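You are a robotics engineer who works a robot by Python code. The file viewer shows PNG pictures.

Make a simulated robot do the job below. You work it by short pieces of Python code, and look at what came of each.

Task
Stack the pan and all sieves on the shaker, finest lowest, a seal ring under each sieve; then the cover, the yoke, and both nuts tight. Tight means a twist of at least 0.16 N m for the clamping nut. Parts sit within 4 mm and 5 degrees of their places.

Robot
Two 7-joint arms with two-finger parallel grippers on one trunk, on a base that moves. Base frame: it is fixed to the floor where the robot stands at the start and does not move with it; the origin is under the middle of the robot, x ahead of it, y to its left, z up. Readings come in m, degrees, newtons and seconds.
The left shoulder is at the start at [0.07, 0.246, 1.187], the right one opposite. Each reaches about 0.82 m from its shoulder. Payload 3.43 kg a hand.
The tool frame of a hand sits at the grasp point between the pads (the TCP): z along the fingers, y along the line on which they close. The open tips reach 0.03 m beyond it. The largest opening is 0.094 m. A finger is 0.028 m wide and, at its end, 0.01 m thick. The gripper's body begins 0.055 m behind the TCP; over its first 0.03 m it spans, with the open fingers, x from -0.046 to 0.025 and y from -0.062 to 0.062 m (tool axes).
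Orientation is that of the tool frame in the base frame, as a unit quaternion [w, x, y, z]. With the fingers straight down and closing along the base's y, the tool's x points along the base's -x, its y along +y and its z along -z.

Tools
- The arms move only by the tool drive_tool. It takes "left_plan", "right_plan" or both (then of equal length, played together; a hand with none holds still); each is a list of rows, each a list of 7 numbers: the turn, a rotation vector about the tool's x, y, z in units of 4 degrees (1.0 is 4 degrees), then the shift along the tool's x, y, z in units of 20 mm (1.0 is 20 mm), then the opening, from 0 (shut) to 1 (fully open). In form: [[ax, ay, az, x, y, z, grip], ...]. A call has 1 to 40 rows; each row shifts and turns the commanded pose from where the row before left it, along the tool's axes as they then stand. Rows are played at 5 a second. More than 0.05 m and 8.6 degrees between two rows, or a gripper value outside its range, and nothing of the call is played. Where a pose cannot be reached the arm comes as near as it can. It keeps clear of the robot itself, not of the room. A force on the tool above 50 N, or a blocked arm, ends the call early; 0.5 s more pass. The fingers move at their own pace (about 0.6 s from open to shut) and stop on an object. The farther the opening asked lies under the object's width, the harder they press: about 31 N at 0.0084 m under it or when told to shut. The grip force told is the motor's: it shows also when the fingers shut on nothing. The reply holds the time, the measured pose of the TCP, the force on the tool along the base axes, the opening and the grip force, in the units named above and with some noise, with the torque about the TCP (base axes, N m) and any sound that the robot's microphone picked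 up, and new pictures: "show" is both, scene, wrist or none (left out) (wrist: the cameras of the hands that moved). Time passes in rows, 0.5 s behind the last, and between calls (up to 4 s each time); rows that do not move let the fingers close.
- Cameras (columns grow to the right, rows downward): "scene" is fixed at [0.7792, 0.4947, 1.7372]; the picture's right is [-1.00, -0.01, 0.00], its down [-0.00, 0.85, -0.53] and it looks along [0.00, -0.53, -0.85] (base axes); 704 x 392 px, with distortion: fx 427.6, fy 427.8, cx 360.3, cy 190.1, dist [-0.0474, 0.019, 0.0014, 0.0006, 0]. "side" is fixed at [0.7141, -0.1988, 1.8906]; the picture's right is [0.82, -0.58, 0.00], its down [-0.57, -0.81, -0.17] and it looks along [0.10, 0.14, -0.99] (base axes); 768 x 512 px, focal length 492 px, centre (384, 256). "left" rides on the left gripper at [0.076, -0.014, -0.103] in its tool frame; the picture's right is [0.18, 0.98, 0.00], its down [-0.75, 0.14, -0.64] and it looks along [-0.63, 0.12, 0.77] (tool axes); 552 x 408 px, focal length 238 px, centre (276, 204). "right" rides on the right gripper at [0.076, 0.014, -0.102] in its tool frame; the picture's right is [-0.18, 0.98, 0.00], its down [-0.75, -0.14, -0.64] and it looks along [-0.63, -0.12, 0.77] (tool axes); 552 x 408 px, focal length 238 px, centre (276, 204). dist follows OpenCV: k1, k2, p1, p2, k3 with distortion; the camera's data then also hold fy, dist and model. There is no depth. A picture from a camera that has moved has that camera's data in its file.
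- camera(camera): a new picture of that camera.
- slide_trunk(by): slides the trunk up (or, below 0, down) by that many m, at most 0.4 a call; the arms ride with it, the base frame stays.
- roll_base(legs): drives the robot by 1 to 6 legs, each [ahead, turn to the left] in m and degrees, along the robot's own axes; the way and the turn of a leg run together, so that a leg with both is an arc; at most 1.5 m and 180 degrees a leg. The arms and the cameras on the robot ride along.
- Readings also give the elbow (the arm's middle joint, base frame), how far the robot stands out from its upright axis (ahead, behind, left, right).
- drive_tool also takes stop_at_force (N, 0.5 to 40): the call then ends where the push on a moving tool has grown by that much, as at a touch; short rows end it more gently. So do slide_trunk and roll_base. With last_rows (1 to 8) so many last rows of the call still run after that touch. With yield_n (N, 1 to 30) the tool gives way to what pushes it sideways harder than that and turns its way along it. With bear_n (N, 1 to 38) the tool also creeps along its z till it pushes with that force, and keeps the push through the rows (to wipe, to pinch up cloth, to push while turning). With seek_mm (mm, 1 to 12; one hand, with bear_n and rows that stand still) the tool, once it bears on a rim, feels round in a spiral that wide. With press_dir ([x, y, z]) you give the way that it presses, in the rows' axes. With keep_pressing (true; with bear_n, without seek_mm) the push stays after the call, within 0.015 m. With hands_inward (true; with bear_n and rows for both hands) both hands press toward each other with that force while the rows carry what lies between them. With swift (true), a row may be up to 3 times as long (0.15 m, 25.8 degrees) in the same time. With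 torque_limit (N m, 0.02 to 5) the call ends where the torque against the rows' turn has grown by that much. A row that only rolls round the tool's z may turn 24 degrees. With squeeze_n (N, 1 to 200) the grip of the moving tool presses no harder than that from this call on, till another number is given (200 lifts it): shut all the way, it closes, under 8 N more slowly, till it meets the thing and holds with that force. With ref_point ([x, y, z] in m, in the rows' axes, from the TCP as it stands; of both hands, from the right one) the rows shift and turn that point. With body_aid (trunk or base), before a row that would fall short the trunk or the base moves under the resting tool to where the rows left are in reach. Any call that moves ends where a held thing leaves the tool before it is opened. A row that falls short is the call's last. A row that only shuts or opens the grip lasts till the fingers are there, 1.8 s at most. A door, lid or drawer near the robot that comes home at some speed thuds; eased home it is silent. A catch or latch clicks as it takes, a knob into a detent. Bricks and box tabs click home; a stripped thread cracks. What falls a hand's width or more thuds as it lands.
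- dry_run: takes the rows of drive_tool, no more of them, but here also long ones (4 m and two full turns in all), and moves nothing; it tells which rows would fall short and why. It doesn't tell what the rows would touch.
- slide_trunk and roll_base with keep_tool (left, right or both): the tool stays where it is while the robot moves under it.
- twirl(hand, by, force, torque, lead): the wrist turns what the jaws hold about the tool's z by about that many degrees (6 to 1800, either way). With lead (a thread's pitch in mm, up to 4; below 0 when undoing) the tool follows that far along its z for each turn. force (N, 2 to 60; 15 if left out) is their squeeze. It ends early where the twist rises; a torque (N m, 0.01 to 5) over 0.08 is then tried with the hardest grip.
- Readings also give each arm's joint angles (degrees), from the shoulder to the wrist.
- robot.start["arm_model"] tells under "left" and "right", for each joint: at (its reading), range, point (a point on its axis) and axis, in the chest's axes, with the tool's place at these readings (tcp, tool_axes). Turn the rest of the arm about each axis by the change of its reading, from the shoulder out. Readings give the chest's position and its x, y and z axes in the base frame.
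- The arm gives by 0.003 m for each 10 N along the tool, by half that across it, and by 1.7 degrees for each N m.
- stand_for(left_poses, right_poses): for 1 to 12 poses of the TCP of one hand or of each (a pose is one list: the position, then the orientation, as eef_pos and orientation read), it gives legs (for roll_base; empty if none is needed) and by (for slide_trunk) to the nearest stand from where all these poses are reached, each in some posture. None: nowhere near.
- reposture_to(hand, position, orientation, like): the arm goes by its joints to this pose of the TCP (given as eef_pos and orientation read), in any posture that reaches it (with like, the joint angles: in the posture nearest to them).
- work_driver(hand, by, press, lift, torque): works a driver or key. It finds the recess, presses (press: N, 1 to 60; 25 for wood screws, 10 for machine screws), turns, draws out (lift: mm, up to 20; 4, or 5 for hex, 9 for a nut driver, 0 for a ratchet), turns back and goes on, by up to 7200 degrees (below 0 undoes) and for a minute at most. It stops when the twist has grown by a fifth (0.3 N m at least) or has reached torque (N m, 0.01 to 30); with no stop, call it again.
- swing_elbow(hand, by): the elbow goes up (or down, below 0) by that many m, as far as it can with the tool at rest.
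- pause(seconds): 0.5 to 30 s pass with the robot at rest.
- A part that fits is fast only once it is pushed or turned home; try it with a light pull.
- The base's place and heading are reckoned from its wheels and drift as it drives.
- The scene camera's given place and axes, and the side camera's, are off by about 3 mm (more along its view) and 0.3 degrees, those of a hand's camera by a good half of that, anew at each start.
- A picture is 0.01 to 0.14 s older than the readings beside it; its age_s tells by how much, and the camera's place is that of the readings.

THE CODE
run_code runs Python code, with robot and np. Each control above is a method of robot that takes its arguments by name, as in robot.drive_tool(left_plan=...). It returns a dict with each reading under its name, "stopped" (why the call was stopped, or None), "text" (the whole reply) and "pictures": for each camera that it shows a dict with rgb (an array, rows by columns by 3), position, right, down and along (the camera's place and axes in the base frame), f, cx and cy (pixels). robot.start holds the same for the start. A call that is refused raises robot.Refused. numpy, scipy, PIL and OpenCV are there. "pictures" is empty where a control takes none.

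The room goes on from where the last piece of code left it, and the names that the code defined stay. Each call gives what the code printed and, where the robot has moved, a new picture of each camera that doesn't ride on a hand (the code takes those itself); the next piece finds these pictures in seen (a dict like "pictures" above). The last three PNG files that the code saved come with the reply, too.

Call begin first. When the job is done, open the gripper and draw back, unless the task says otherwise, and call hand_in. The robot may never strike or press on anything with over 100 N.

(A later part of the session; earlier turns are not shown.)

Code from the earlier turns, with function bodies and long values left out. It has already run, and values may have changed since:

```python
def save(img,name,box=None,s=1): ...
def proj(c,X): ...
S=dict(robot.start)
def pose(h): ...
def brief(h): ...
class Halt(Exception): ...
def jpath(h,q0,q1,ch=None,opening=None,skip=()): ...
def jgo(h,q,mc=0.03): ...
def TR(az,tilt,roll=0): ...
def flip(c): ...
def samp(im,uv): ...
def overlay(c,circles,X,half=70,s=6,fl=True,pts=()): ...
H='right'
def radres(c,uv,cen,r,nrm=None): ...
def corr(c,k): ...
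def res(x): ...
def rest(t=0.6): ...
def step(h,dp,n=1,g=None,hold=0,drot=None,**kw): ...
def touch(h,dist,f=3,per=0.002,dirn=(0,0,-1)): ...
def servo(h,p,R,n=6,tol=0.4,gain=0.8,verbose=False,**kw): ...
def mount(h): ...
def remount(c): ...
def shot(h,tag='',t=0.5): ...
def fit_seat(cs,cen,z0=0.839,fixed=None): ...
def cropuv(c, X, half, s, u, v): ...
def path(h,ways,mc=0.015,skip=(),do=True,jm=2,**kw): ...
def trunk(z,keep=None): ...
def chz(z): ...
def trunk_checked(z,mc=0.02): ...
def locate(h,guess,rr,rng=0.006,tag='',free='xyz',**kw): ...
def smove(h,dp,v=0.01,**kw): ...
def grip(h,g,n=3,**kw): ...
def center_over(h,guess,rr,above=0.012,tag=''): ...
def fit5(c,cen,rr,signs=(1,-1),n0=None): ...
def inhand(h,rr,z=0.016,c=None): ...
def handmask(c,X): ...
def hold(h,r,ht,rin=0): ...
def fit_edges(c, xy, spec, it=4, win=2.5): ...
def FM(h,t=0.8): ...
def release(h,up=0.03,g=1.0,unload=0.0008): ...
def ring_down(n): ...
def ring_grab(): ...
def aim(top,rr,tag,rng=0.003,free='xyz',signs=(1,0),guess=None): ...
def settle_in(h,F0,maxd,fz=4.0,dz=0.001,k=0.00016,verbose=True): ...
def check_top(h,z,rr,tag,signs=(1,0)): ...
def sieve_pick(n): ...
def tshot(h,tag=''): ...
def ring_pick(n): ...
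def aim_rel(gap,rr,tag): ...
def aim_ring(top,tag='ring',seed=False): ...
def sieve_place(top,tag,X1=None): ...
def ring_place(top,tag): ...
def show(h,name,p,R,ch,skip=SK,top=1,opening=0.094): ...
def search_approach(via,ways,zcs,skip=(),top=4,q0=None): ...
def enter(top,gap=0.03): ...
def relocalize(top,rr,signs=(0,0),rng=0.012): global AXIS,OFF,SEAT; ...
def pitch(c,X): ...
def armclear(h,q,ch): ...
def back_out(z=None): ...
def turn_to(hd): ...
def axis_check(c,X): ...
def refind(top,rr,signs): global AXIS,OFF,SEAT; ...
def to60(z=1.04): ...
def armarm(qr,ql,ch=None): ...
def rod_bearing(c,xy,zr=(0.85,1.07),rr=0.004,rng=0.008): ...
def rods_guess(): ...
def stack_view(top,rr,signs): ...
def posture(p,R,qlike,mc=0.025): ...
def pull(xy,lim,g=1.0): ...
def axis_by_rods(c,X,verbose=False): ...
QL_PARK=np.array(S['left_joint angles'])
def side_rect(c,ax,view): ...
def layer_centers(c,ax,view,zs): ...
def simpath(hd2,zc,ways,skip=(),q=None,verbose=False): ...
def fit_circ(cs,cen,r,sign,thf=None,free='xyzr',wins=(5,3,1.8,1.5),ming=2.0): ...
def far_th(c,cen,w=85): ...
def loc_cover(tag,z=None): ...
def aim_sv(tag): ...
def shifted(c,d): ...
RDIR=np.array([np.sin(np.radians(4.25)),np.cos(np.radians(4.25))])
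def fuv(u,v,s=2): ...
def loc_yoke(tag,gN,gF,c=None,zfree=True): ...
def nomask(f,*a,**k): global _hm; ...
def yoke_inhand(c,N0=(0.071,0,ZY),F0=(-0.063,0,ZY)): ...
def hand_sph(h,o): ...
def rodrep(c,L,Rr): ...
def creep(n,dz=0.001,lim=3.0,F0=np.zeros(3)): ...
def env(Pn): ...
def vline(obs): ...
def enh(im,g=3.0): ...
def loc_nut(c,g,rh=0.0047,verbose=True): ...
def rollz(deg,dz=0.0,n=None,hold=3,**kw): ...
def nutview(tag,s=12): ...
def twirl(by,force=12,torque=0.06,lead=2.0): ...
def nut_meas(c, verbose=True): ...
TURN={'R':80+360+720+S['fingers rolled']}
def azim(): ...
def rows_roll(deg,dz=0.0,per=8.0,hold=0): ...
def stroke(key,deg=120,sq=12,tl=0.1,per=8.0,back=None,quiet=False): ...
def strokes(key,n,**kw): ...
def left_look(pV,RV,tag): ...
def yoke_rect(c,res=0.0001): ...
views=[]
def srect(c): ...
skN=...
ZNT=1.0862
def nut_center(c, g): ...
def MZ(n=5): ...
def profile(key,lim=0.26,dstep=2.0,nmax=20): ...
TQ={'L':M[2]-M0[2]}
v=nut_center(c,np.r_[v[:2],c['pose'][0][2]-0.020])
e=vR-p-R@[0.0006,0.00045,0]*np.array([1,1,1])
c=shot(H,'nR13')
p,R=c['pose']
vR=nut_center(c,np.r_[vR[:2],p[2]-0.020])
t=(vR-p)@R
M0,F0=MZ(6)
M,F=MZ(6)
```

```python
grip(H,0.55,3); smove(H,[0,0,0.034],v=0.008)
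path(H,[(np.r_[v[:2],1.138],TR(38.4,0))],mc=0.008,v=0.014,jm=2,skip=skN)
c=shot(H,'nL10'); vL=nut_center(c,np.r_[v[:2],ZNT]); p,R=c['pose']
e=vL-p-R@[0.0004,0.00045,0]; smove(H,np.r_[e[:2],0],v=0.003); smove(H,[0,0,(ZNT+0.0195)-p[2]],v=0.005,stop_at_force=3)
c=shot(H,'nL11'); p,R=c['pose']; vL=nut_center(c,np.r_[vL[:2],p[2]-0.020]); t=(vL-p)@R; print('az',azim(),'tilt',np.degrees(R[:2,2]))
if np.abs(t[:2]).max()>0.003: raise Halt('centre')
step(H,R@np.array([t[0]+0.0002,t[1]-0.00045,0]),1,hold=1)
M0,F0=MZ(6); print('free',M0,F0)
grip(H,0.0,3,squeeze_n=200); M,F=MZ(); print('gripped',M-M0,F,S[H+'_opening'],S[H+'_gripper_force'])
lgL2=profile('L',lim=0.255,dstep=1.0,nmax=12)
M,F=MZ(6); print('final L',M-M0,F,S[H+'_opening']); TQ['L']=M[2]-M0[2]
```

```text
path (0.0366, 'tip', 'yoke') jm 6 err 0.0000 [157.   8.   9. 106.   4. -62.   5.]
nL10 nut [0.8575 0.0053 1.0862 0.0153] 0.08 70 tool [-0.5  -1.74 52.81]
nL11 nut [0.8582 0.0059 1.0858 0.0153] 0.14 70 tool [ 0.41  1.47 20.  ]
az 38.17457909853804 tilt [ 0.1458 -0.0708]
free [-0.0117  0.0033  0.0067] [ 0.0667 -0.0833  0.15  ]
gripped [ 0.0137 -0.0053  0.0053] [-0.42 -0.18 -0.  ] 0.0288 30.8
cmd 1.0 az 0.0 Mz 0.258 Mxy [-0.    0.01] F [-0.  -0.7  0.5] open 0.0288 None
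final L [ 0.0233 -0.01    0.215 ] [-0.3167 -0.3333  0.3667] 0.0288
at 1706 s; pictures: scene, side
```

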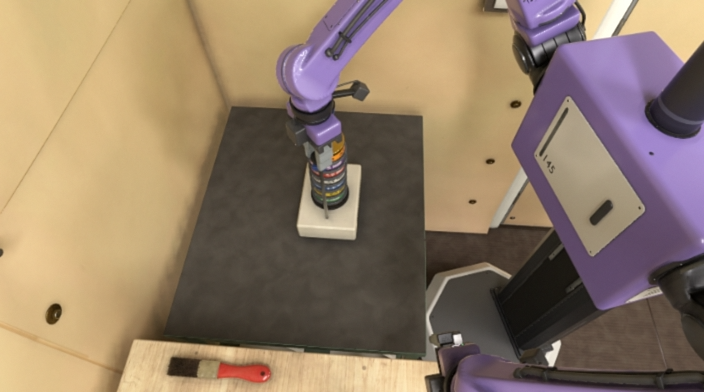

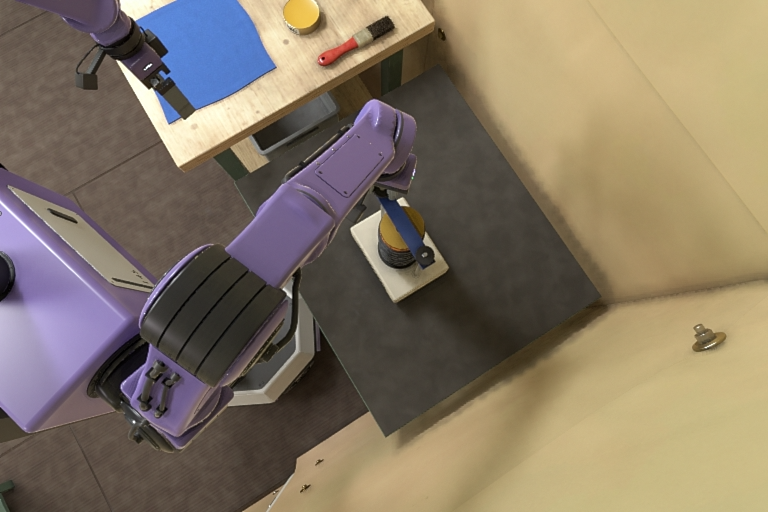

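```python
lg=profile('L',lim=0.25,dstep=1.0,nmax=2)
M,F=MZ(6); print('final L',M-M0,F,S[H+'_opening']); TQ['L']=M[2]-M0[2]
grip(H,0.55,3); smove(H,[0,0,0.036],v=0.008)
path(H,[([0.853,-0.063,1.145],TR(40,0))],mc=0.012,v=0.014,jm=2)
c=shot(H,'final_top'); ft=c; save(flip(c),'a.png',s=2)
path(H,[([0.80,-0.062,1.125],TR(25,0)),([0.765,-0.06,1.09],TR(20,0)),([0.735,-0.07,1.05],TR(15,0)),([0.70,-0.12,1.01],TR(10,0))],mc=0.012,v=0.016,jm=1)
grip(H,1.0,3); brief(H); print(TQ,TURN)
```

```text
cmd 1.0 az 1.0 Mz 0.301 Mxy [ 0.   -0.01] F [-0.6  0.  -0.2] open 0.0288 None
final L [0.0033 0.     0.275 ] [ 0.0167 -0.2167 -0.0167] 0.0288
path (0.0178, 'tip', 'rodL') jm 7 err 0.0000 [163.  15.   1. 110.  -1. -63.  -2.]
path (0.0274, 'tip', 'nutR') jm 0 err 0.0041 [162.  10. -14. 144. -14. -19.  10.]
Traceback (most recent call last):
  File "code178", line 6, in <module>
    path(H,[([0.80,-0.062,1.125],TR(25,0)),([0.765,-0.06,1.09],TR(20,0)),([0.735,-0.07,1.05],TR(15,0)),([0.70,-0.12,1.01],TR(10,0))],mc=0.012,v=0.016,jm=1)
    ~~~~^^^^^^^^^^^^^^^^^^^^^^^^^^^^^^^^^^^^^^^^^^^^^^^^^^^^^^^^^^^^^^^^^^^^^^^^^^^^^^^^^^^^^^^^^^^^^^^^^^^^^^^^^^^^^^^^^^^^^^^^^^^^^^^^^^^^^^^^^^^^^^^^^^^
  File "code35", line 6, in path
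    if pl['cl'][0]<mc or pl['err']>0.003 or pl['jm']<jm: raise Halt('path refused')
                                                         ^^^^^^^^^^^^^^^^^^^^^^^^^^
Halt: path refused
at 1716 s; pictures: scene, side, a.png
```

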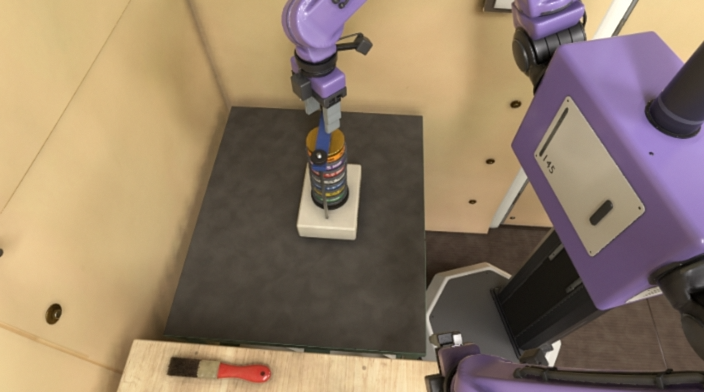

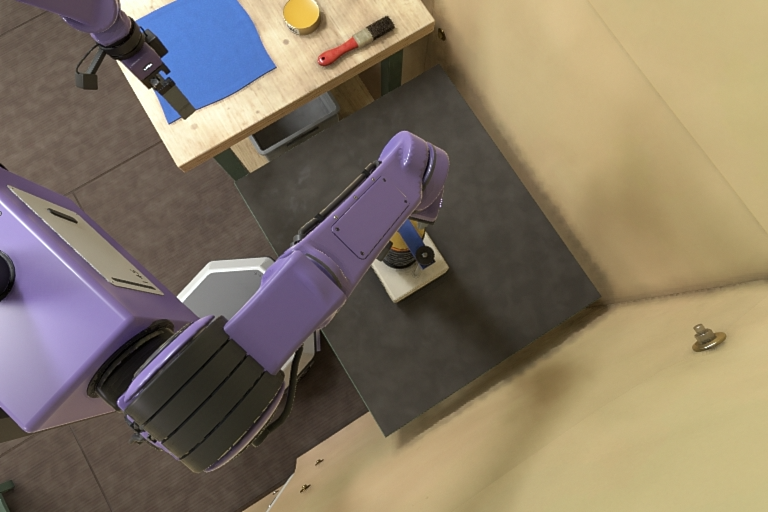

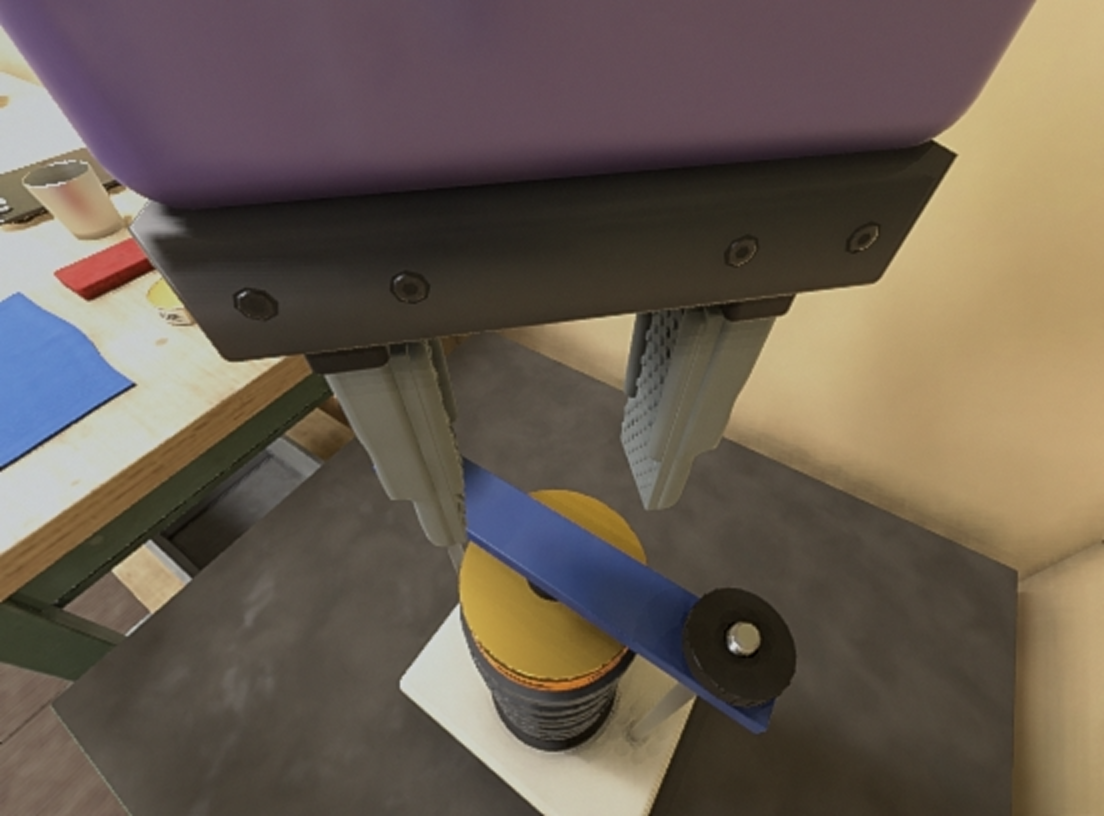

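```python
grip(H,0.2,2)
path(H,[([0.853,-0.063,1.145],TR(-4,0))],mc=0.012,v=0.014,jm=2)
c=shot(H,'final_top2'); ft2=c
def outside_yoke(c,x):
    a=np.r_[np.radians(np.linspace(-45,45,40))+np.pi-0.07, np.radians(np.linspace(-25,25,20))-0.07]; return a
vc,m,n=fit_circ([c],np.array([0.852,-0.0635,1.048]),0.0385,0,free='xyz',thf=outside_yoke,wins=(3,1.8,1.5)); print('cover',vc,m,n)
nl=nut_center(c,np.array([0.858,0.0056,ZNT])); nr=nut_center(c,np.array([0.8485,-0.130,ZNT])); print('mid',(nl+nr)/2,'spacing',np.linalg.norm(nl-nr))
save(overlay(c,[(vc[:3],0.0385),(nl,0.0153),(nr,0.0153)],vc[:3]+[0,0,0.02],135,4),'a.png')
path(H,[([0.80,-0.06,1.12],TR(10,0)),([0.77,-0.05,1.09],TR(15,0)),([0.745,-0.04,1.06],TR(15,0)),([0.715,-0.03,1.0],TR(15,0))],mc=0.012,v=0.016,jm=1)
grip(H,1.0,3); brief(H)
```

```text
path (0.0407, 'tip', 'nutL') jm 7 err 0.0000 [162.   3.  -5. 110.  14. -61.  29.]
cover [ 0.8509 -0.0644  1.0517  0.0385] 0.09 37
final_top2 nut [0.8594 0.0029 1.0862 0.0153] 0.18 70 tool [-0.99 67.26 59.72]
final_top2 nut [ 0.8498 -0.1316  1.0862  0.0153] 0.18 69 tool [ -1.07 -67.63  59.69]
mid [ 0.8546 -0.0644  1.0862] spacing 0.1348875032012465
path (0.0267, 'tip', 'stack') jm 2 err 0.0000 [155.  -0.   4. 139.  -1. -19.  13.]
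right p [ 0.716  -0.0292  0.9996] F [-0.8, -0.8, -0.3] M [0.01, 0.02, -0.01] open 0.0941 gf 0.1 q [154.9, -0.7, 4.5, 138.4, -0.3, -19.3, 12.5] el [0.5991, -0.0767, 1.5019] stop None
at 1728 s; pictures: scene, side, a.png
```

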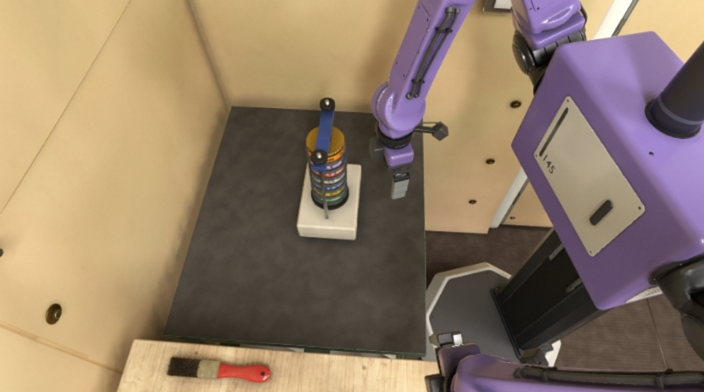

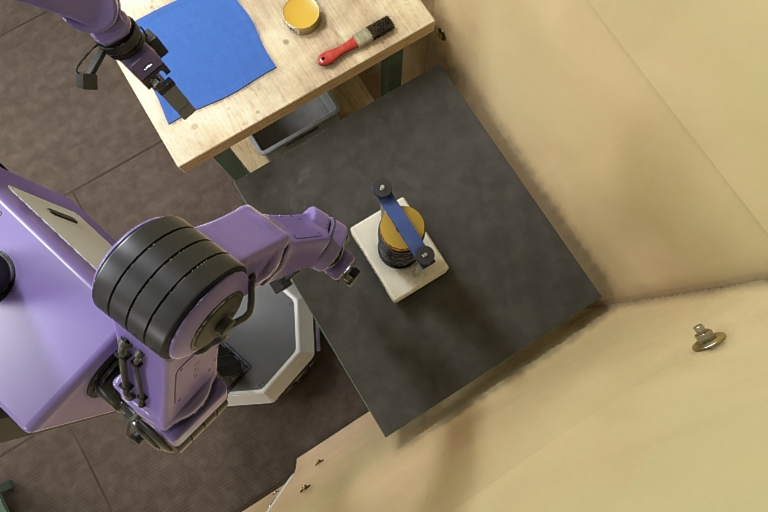

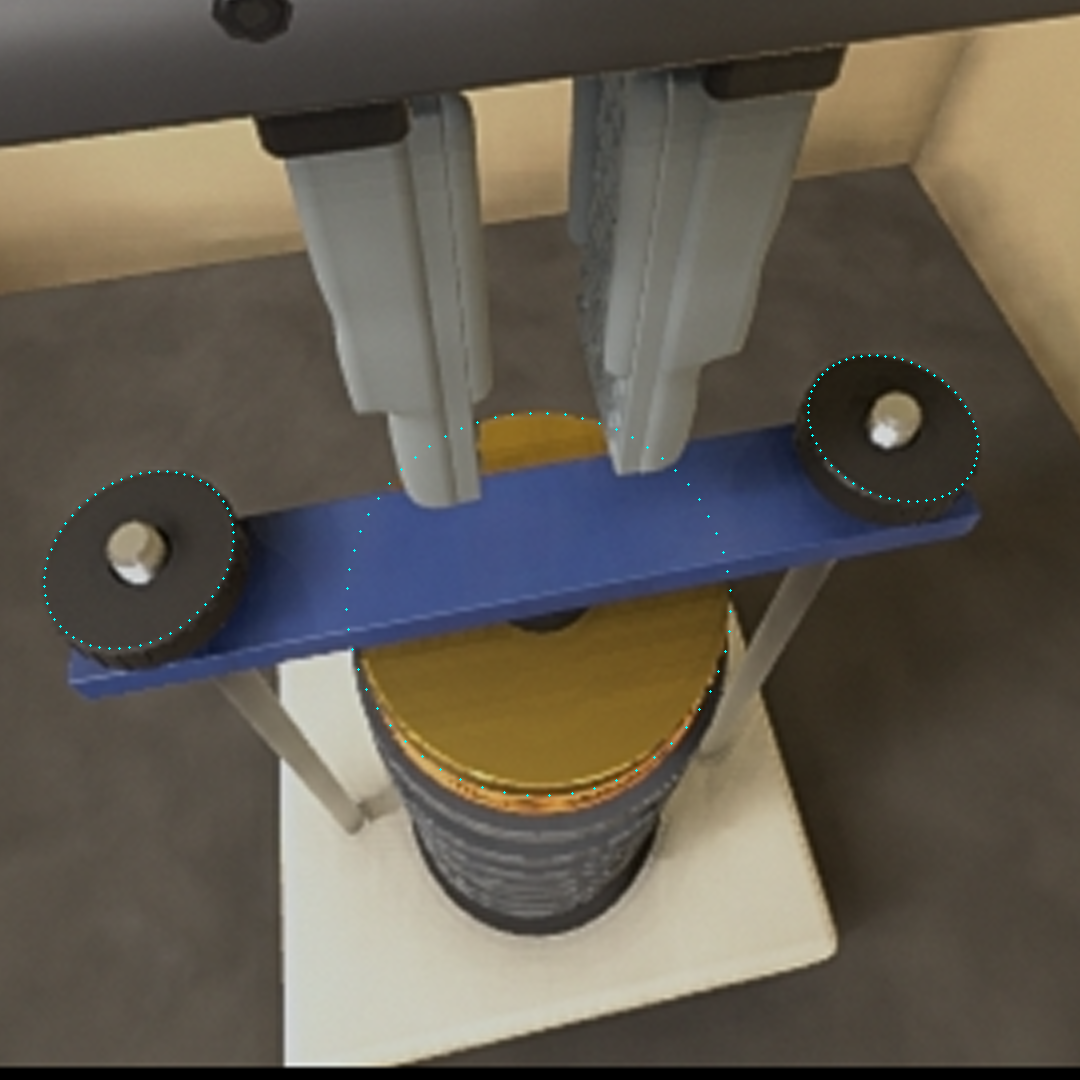

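```python
c=ft2; cz=np.array(c['position']); k=0.134/np.linalg.norm(nl-nr); mid=cz+((nl+nr)/2-cz)*k; print('mid scaled',mid)
vc2,m,n=fit_circ([c],np.r_[0.8535,-0.0644,mid[2]-0.0380],0.0385,0,free='xy',thf=outside_yoke,wins=(1.3,1.2,1.2)); print('cover',vc2,m,n,'offset mm',(vc2[:2]-mid[:2])*1000)
save(overlay(c,[(vc2[:3],0.0385)],vc2[:3],60,8),'c.png')
RLs=TR(-94.2,58); axy=np.array([0.8535,-0.063])
cam_off=RLs@np.array([0.076,-0.014,-0.103]); base=np.r_[axy+RDIR*0.29,0]-np.r_[cam_off[:2],0]; print(base)
sv=[]
c1_=left_look([base[0],base[1],1.07],RLs,'finalA'); sv.append(c1_); brief('left')
path('left',[([base[0],base[1],0.99],RLs)],mc=0.02,v=0.015,jm=2); sv.append(shot('left','finalB'))
save(np.hstack([side_rect(cc,axy,-RDIR) for cc in sv]),'a.png'); save(flip(sv[0]),'b.png',s=2)
```

```text
mid scaled [ 0.8541 -0.0642  1.0872]
cover [ 0.8523 -0.0651  1.0492  0.0385] 0.14 43 offset mm [-1.7385 -0.8294]
[0.8796 0.0979 0.    ]
armarm 0.1 (0.0525, 'tip', 'yoke')
left p [0.8792 0.0977 1.0689] F [-0.2, 0.8, -0.1] M [0.02, 0.01, 0.0] open 0.0939 gf 0.1 q [96.3, 5.2, 63.5, 61.5, 8.8, -60.3, -73.7] el [0.623, 0.4294, 1.2735] stop None
path (0.0527, 'tip', 'yoke') jm 25 err 0.0000 [ 86.   2.  62.  54.   8. -60. -81.]
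at 1733 s; pictures: scene, side, c.png, a.png, b.png
```

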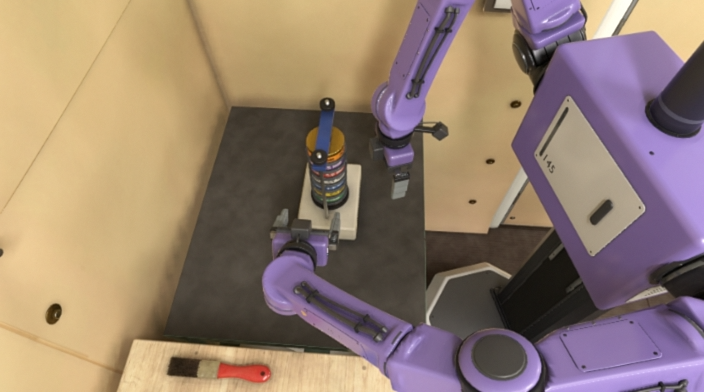

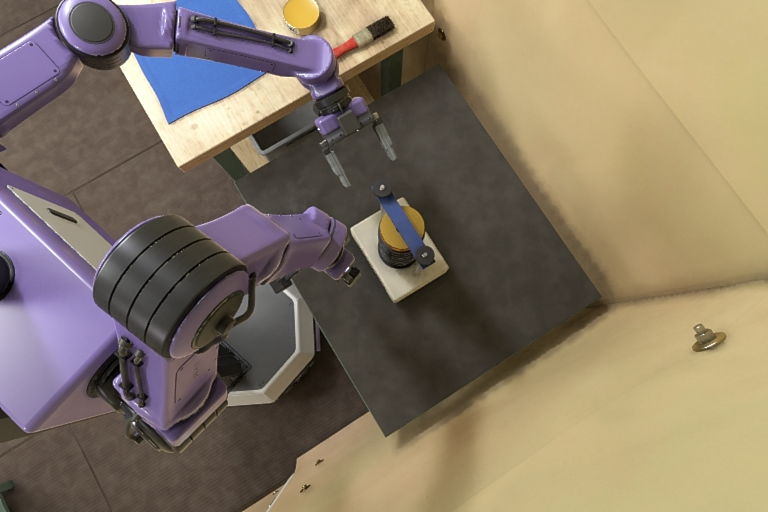

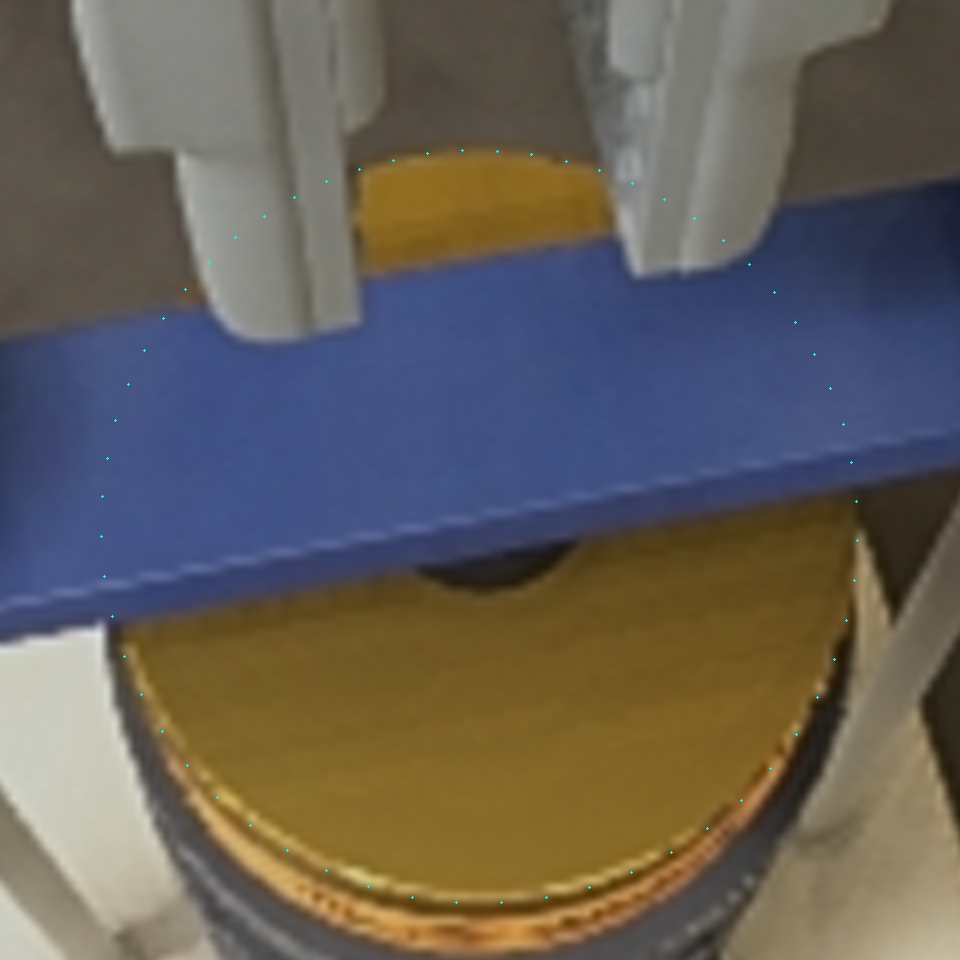

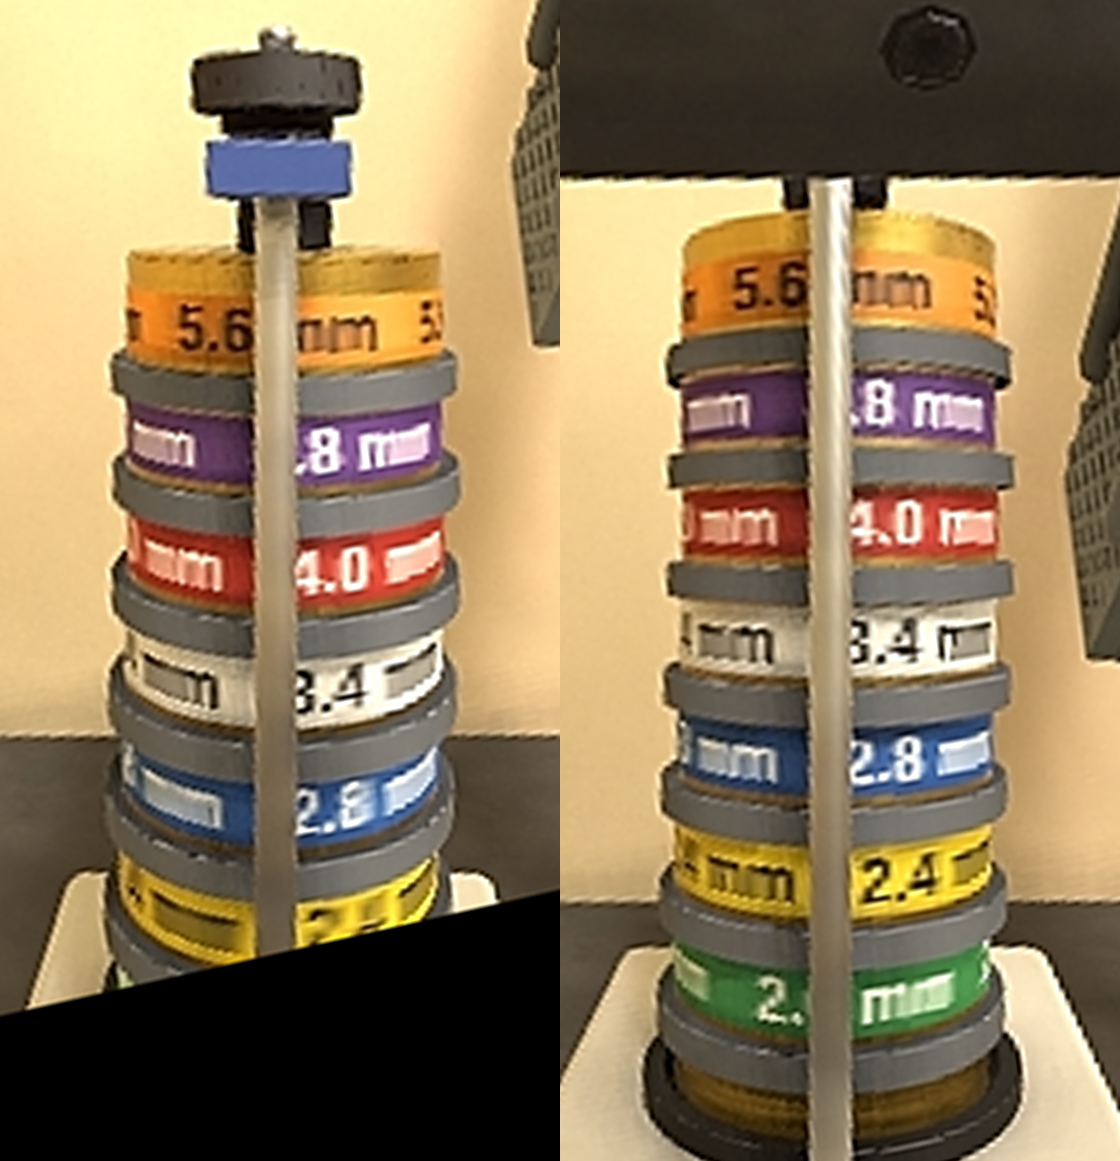

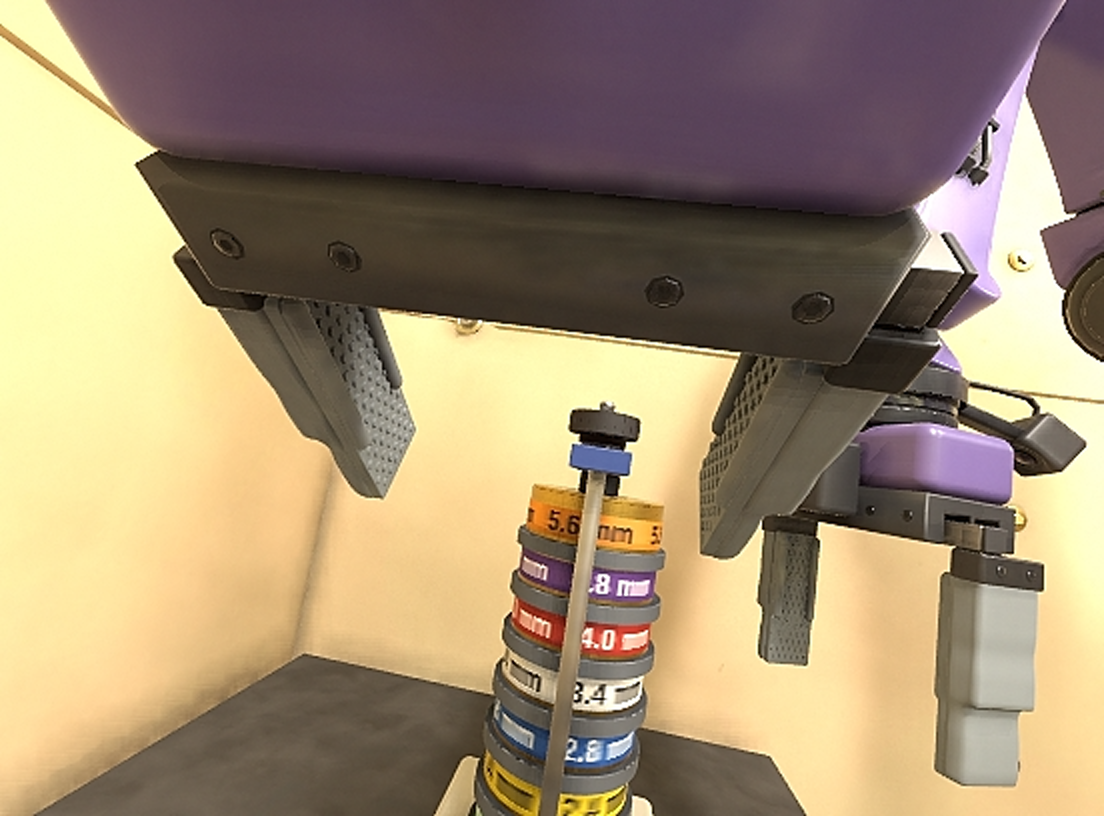

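```python
from scipy.ndimage import gaussian_filter1d
def prof(c,cen,r,angs,zs):
    d=np.array(c['position'])[:2]-cen; a0=np.arctan2(d[1],d[0]); out=[]
    for a in np.radians(angs):
        X=np.c_[np.tile(cen+r*np.array([np.cos(a0+a),np.sin(a0+a)]),(len(zs),1)),zs]; out.append(samp(c['lab'],proj(c,X)))
    return np.mean(out,0)
zs=np.arange(0.845,1.055,0.00005); angs=np.r_[np.arange(-40,-11,1.0),np.arange(12,41,1.0)]
import matplotlib; matplotlib.use('Agg')
```

```text
Traceback (most recent call last):
  File "code181", line 8, in <module>
    import matplotlib; matplotlib.use('Agg')
    ^^^^^^^^^^^^^^^^^
ModuleNotFoundError: No module named 'matplotlib'
at 1733 s; pictures: none, as the robot has not moved
```

```python
def sil(c,cen,z0,z1,r):
    # centre of the silhouette at the tangent points, along the picture's horizontal
    cp=np.array(c['position'])[:2]; d=cen-cp; D=np.linalg.norm(d); u=d/D; n=np.array([u[1],-u[0]]); res=[]
    for s in (-1,1):
        tp=cen-u*r*r/D; w=r*np.sqrt(1-(r/D)**2); ts=np.arange(-0.0045,0.0045,0.00005); zz=np.linspace(z0,z1,14)
        X=np.stack([np.c_[np.tile(tp+n*(s*w+t),(len(zz),1)),zz] for t in ts]); uv=proj(c,X.reshape(-1,3))
        if uv.min()<2 or uv[:,1].max()>405: return None
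        L=samp(c['lab'],uv.reshape(len(ts),len(zz),2)).mean(1); g=np.linalg.norm(gaussian_filter1d(L,8,axis=0,order=1),axis=1); res.append(ts[g[10:-10].argmax()+10])
    return (res[0]+res[1])/2*1000,(res[1]-res[0])*1000
def rodoff(c,xy,z0,z1):
    return sil(c,xy,z0,z1,0.004) 
for c in (sv[0],sv[1],views[0],views[1]):
    cp=np.array(c['position']); d=axy-cp[:2]; u=d/np.linalg.norm(d); print(c['tag'],cp,'right dir',np.round([u[1],-u[0]],2))
    out=[]
    for i in range(7):
        zt=0.866+0.026*i; o=sil(c,axy,zt-0.0055,zt-0.0015,0.0421)
        out.append('r%d %s'%(i+1,None if o is None else '%.1f(%.1f)'%o))
    o=sil(c,axy,1.040,1.046,0.0385); out.append('top %s'%(None if o is None else '%.1f(%.1f)'%o))
    o=sil(c,axy,0.8415,0.845,0.047); out.append('seat %s'%(None if o is None else '%.1f(%.1f)'%o))
    print('  ',out)
    P=prof(c,axy+[-0.001,0],0.0421,angs if 'final' in c['tag'] else np.arange(-35,36,1.0),zs); ch=np.hypot(P[:,1]-np.median(P[:,1])*0-P[:,1].min()*0,P[:,2])
    g=np.linalg.norm(gaussian_filter1d(P,6,axis=0,order=1),axis=1); ed=[]
    for i in range(7):
        zb=0.866+0.026*i-0.0075; m=np.abs(zs-zb)<0.0035; ed.append(zs[m][g[m].argmax()])
    print('   ring lower edges',np.round(ed,4),'pitch',np.round(np.diff(ed)*1000,2))
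```

```text
finalA [0.8744 0.225  1.0577] right dir [-1.    0.07]
   ['r1 None', 'r2 None', 'r3 0.9(0.1)', 'r4 0.4(1.6)', 'r5 1.3(1.5)', 'r6 1.5(1.3)', 'r7 0.8(1.5)', 'top 0.8(0.3)', 'seat None']
   ring lower edges [0.862  0.888  0.9095 0.9349 0.9613 0.9873 1.0132] pitch [26.   21.55 25.4  26.4  26.   25.85]
finalB [0.8757 0.2246 0.9794] right dir [-1.    0.08]
   ['r1 -2.4(1.7)', 'r2 -1.8(1.5)', 'r3 -1.5(1.3)', 'r4 -0.7(1.8)', 'r5 -0.2(1.4)', 'r6 0.0(1.3)', 'r7 -0.7(1.0)', 'top -0.5(0.0)', 'seat -1.9(-0.4)']
   ring lower edges [0.8579 0.881  0.9101 0.9357 0.9612 0.9868 1.012 ] pitch [23.15 29.1  25.55 25.55 25.6  25.2 ]
sideS1010 [0.6465 0.1325 0.998 ] right dir [-0.69 -0.73]
   ['r1 -1.8(1.4)', 'r2 1.8(-3.4)', 'r3 -0.3(1.6)', 'r4 -0.8(1.6)', 'r5 0.4(2.3)', 'r6 0.6(2.1)', 'r7 1.0(2.3)', 'top 1.7(3.0)', 'seat -0.8(-0.5)']
   ring lower edges [0.8577 0.884  0.9102 0.9358 0.9616 0.9876 1.013 ] pitch [26.25 26.25 25.55 25.85 26.   25.35]
sideS945 [0.6498 0.1316 0.9342] right dir [-0.69 -0.72]
   ['r1 1.8(-3.9)', 'r2 -0.1(1.5)', 'r3 0.9(1.5)', 'r4 0.6(2.3)', 'r5 1.4(1.8)', 'r6 2.0(1.8)', 'r7 0.5(4.1)', 'top -1.2(-1.2)', 'seat 0.2(-0.9)']
   ring lower edges [0.8579 0.8838 0.9094 0.9355 0.9605 0.9882 1.0166] pitch [25.9  25.6  26.1  24.95 27.75 28.4 ]
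at 1733 s; pictures: none, as the robot has not moved
```

```python
p,R=pose('left')
path('left',[(p+[0,0.02,0.07],RLs),(p+[-0.01,0.07,0.09],RLs)],mc=0.025,v=0.018,jm=2)
ql0=np.array(S['left_joint angles']); qr=np.array(S[H+'_joint angles'])
aa=min(armarm(qr,ql0+(QL_PARK-ql0)*s) for s in np.linspace(0,1,15)); print('armarm',aa,jpath('left',ql0,QL_PARK))
if aa<0.04: raise Halt('arms')
jgo('left',QL_PARK); rest(3); brief('left'); brief(H); print([l for l in S['text'].split('\n') if 'stops' in l or 'sound' in l])
cs_=robot.camera(camera='scene')['pictures']['scene']; save(cs_['rgb'],'a.png',box=(250,70,430,250),s=5)
```

```text
path (0.0424, 'fore', 'benchstuff') jm 26 err 0.0000 [ 99.  16.  63.  69.   9. -64. -75.]
armarm 0.14043991991483643 (0.0399, 'fore', 'benchstuff')
left p [0.6493 0.3888 1.0737] F [-0.2, 0.1, 0.2] M [0.01, -0.01, 0.02] open 0.0939 gf 0.1 q [162.9, 19.9, 6.3, 131.4, 0.3, -40.8, 15.2] el [0.4226, 0.4829, 1.5055] stop None
right p [ 0.716  -0.0291  0.9997] F [-0.3, -0.8, 0.0] M [0.03, -0.02, 0.01] open 0.0941 gf 0.0 q [154.9, -0.7, 4.5, 138.4, -0.3, -19.3, 12.5] el [0.5975, -0.0734, 1.503] stop None
['stops so far: 1']
at 1742 s; pictures: scene, side, a.png
```

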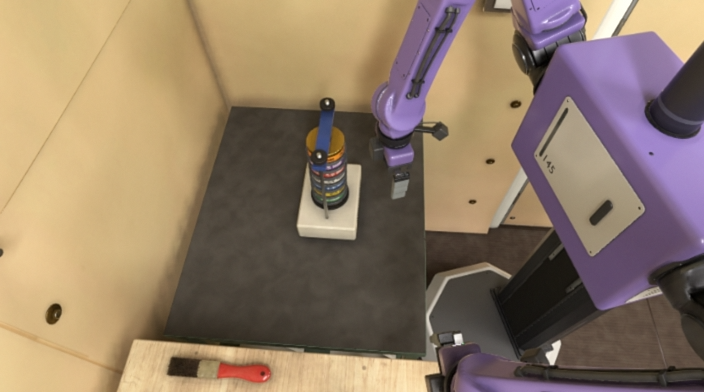

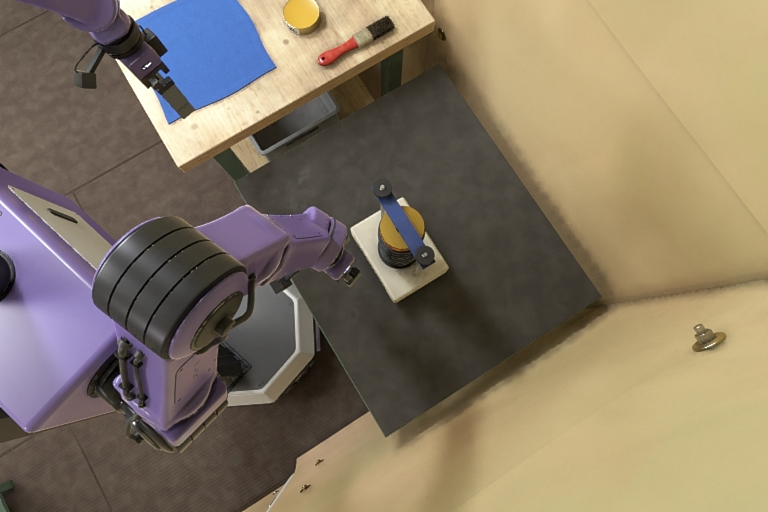

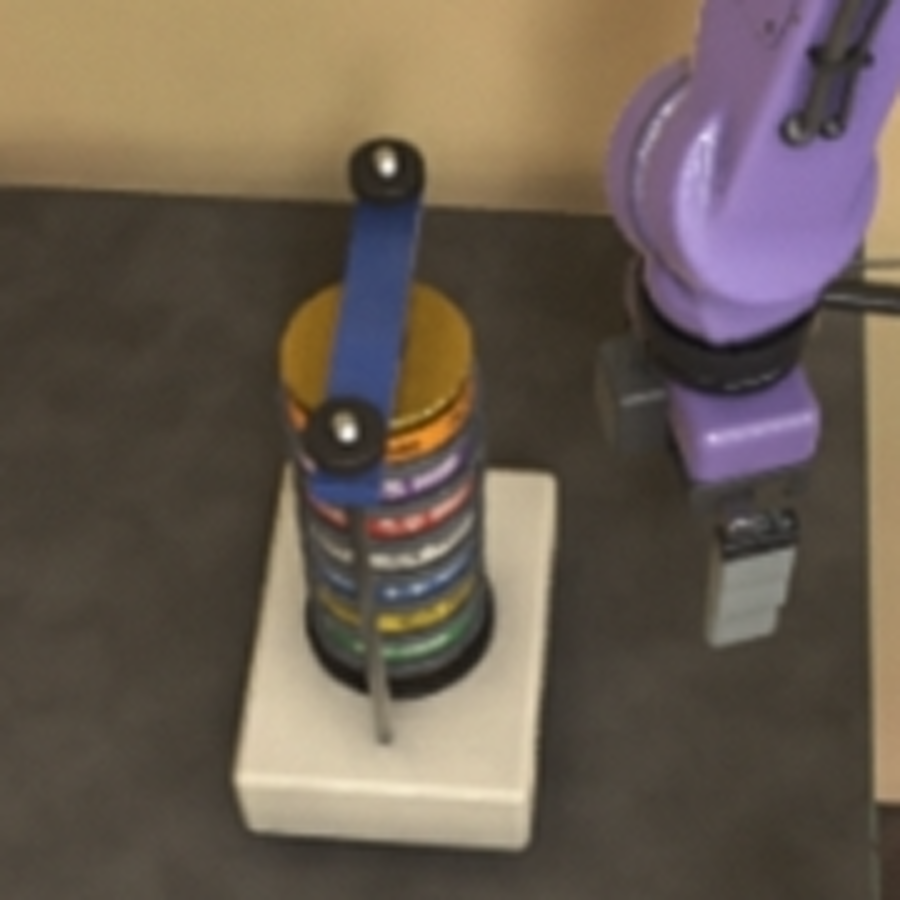

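Request:
hand_in()

```text
Handed in.
```

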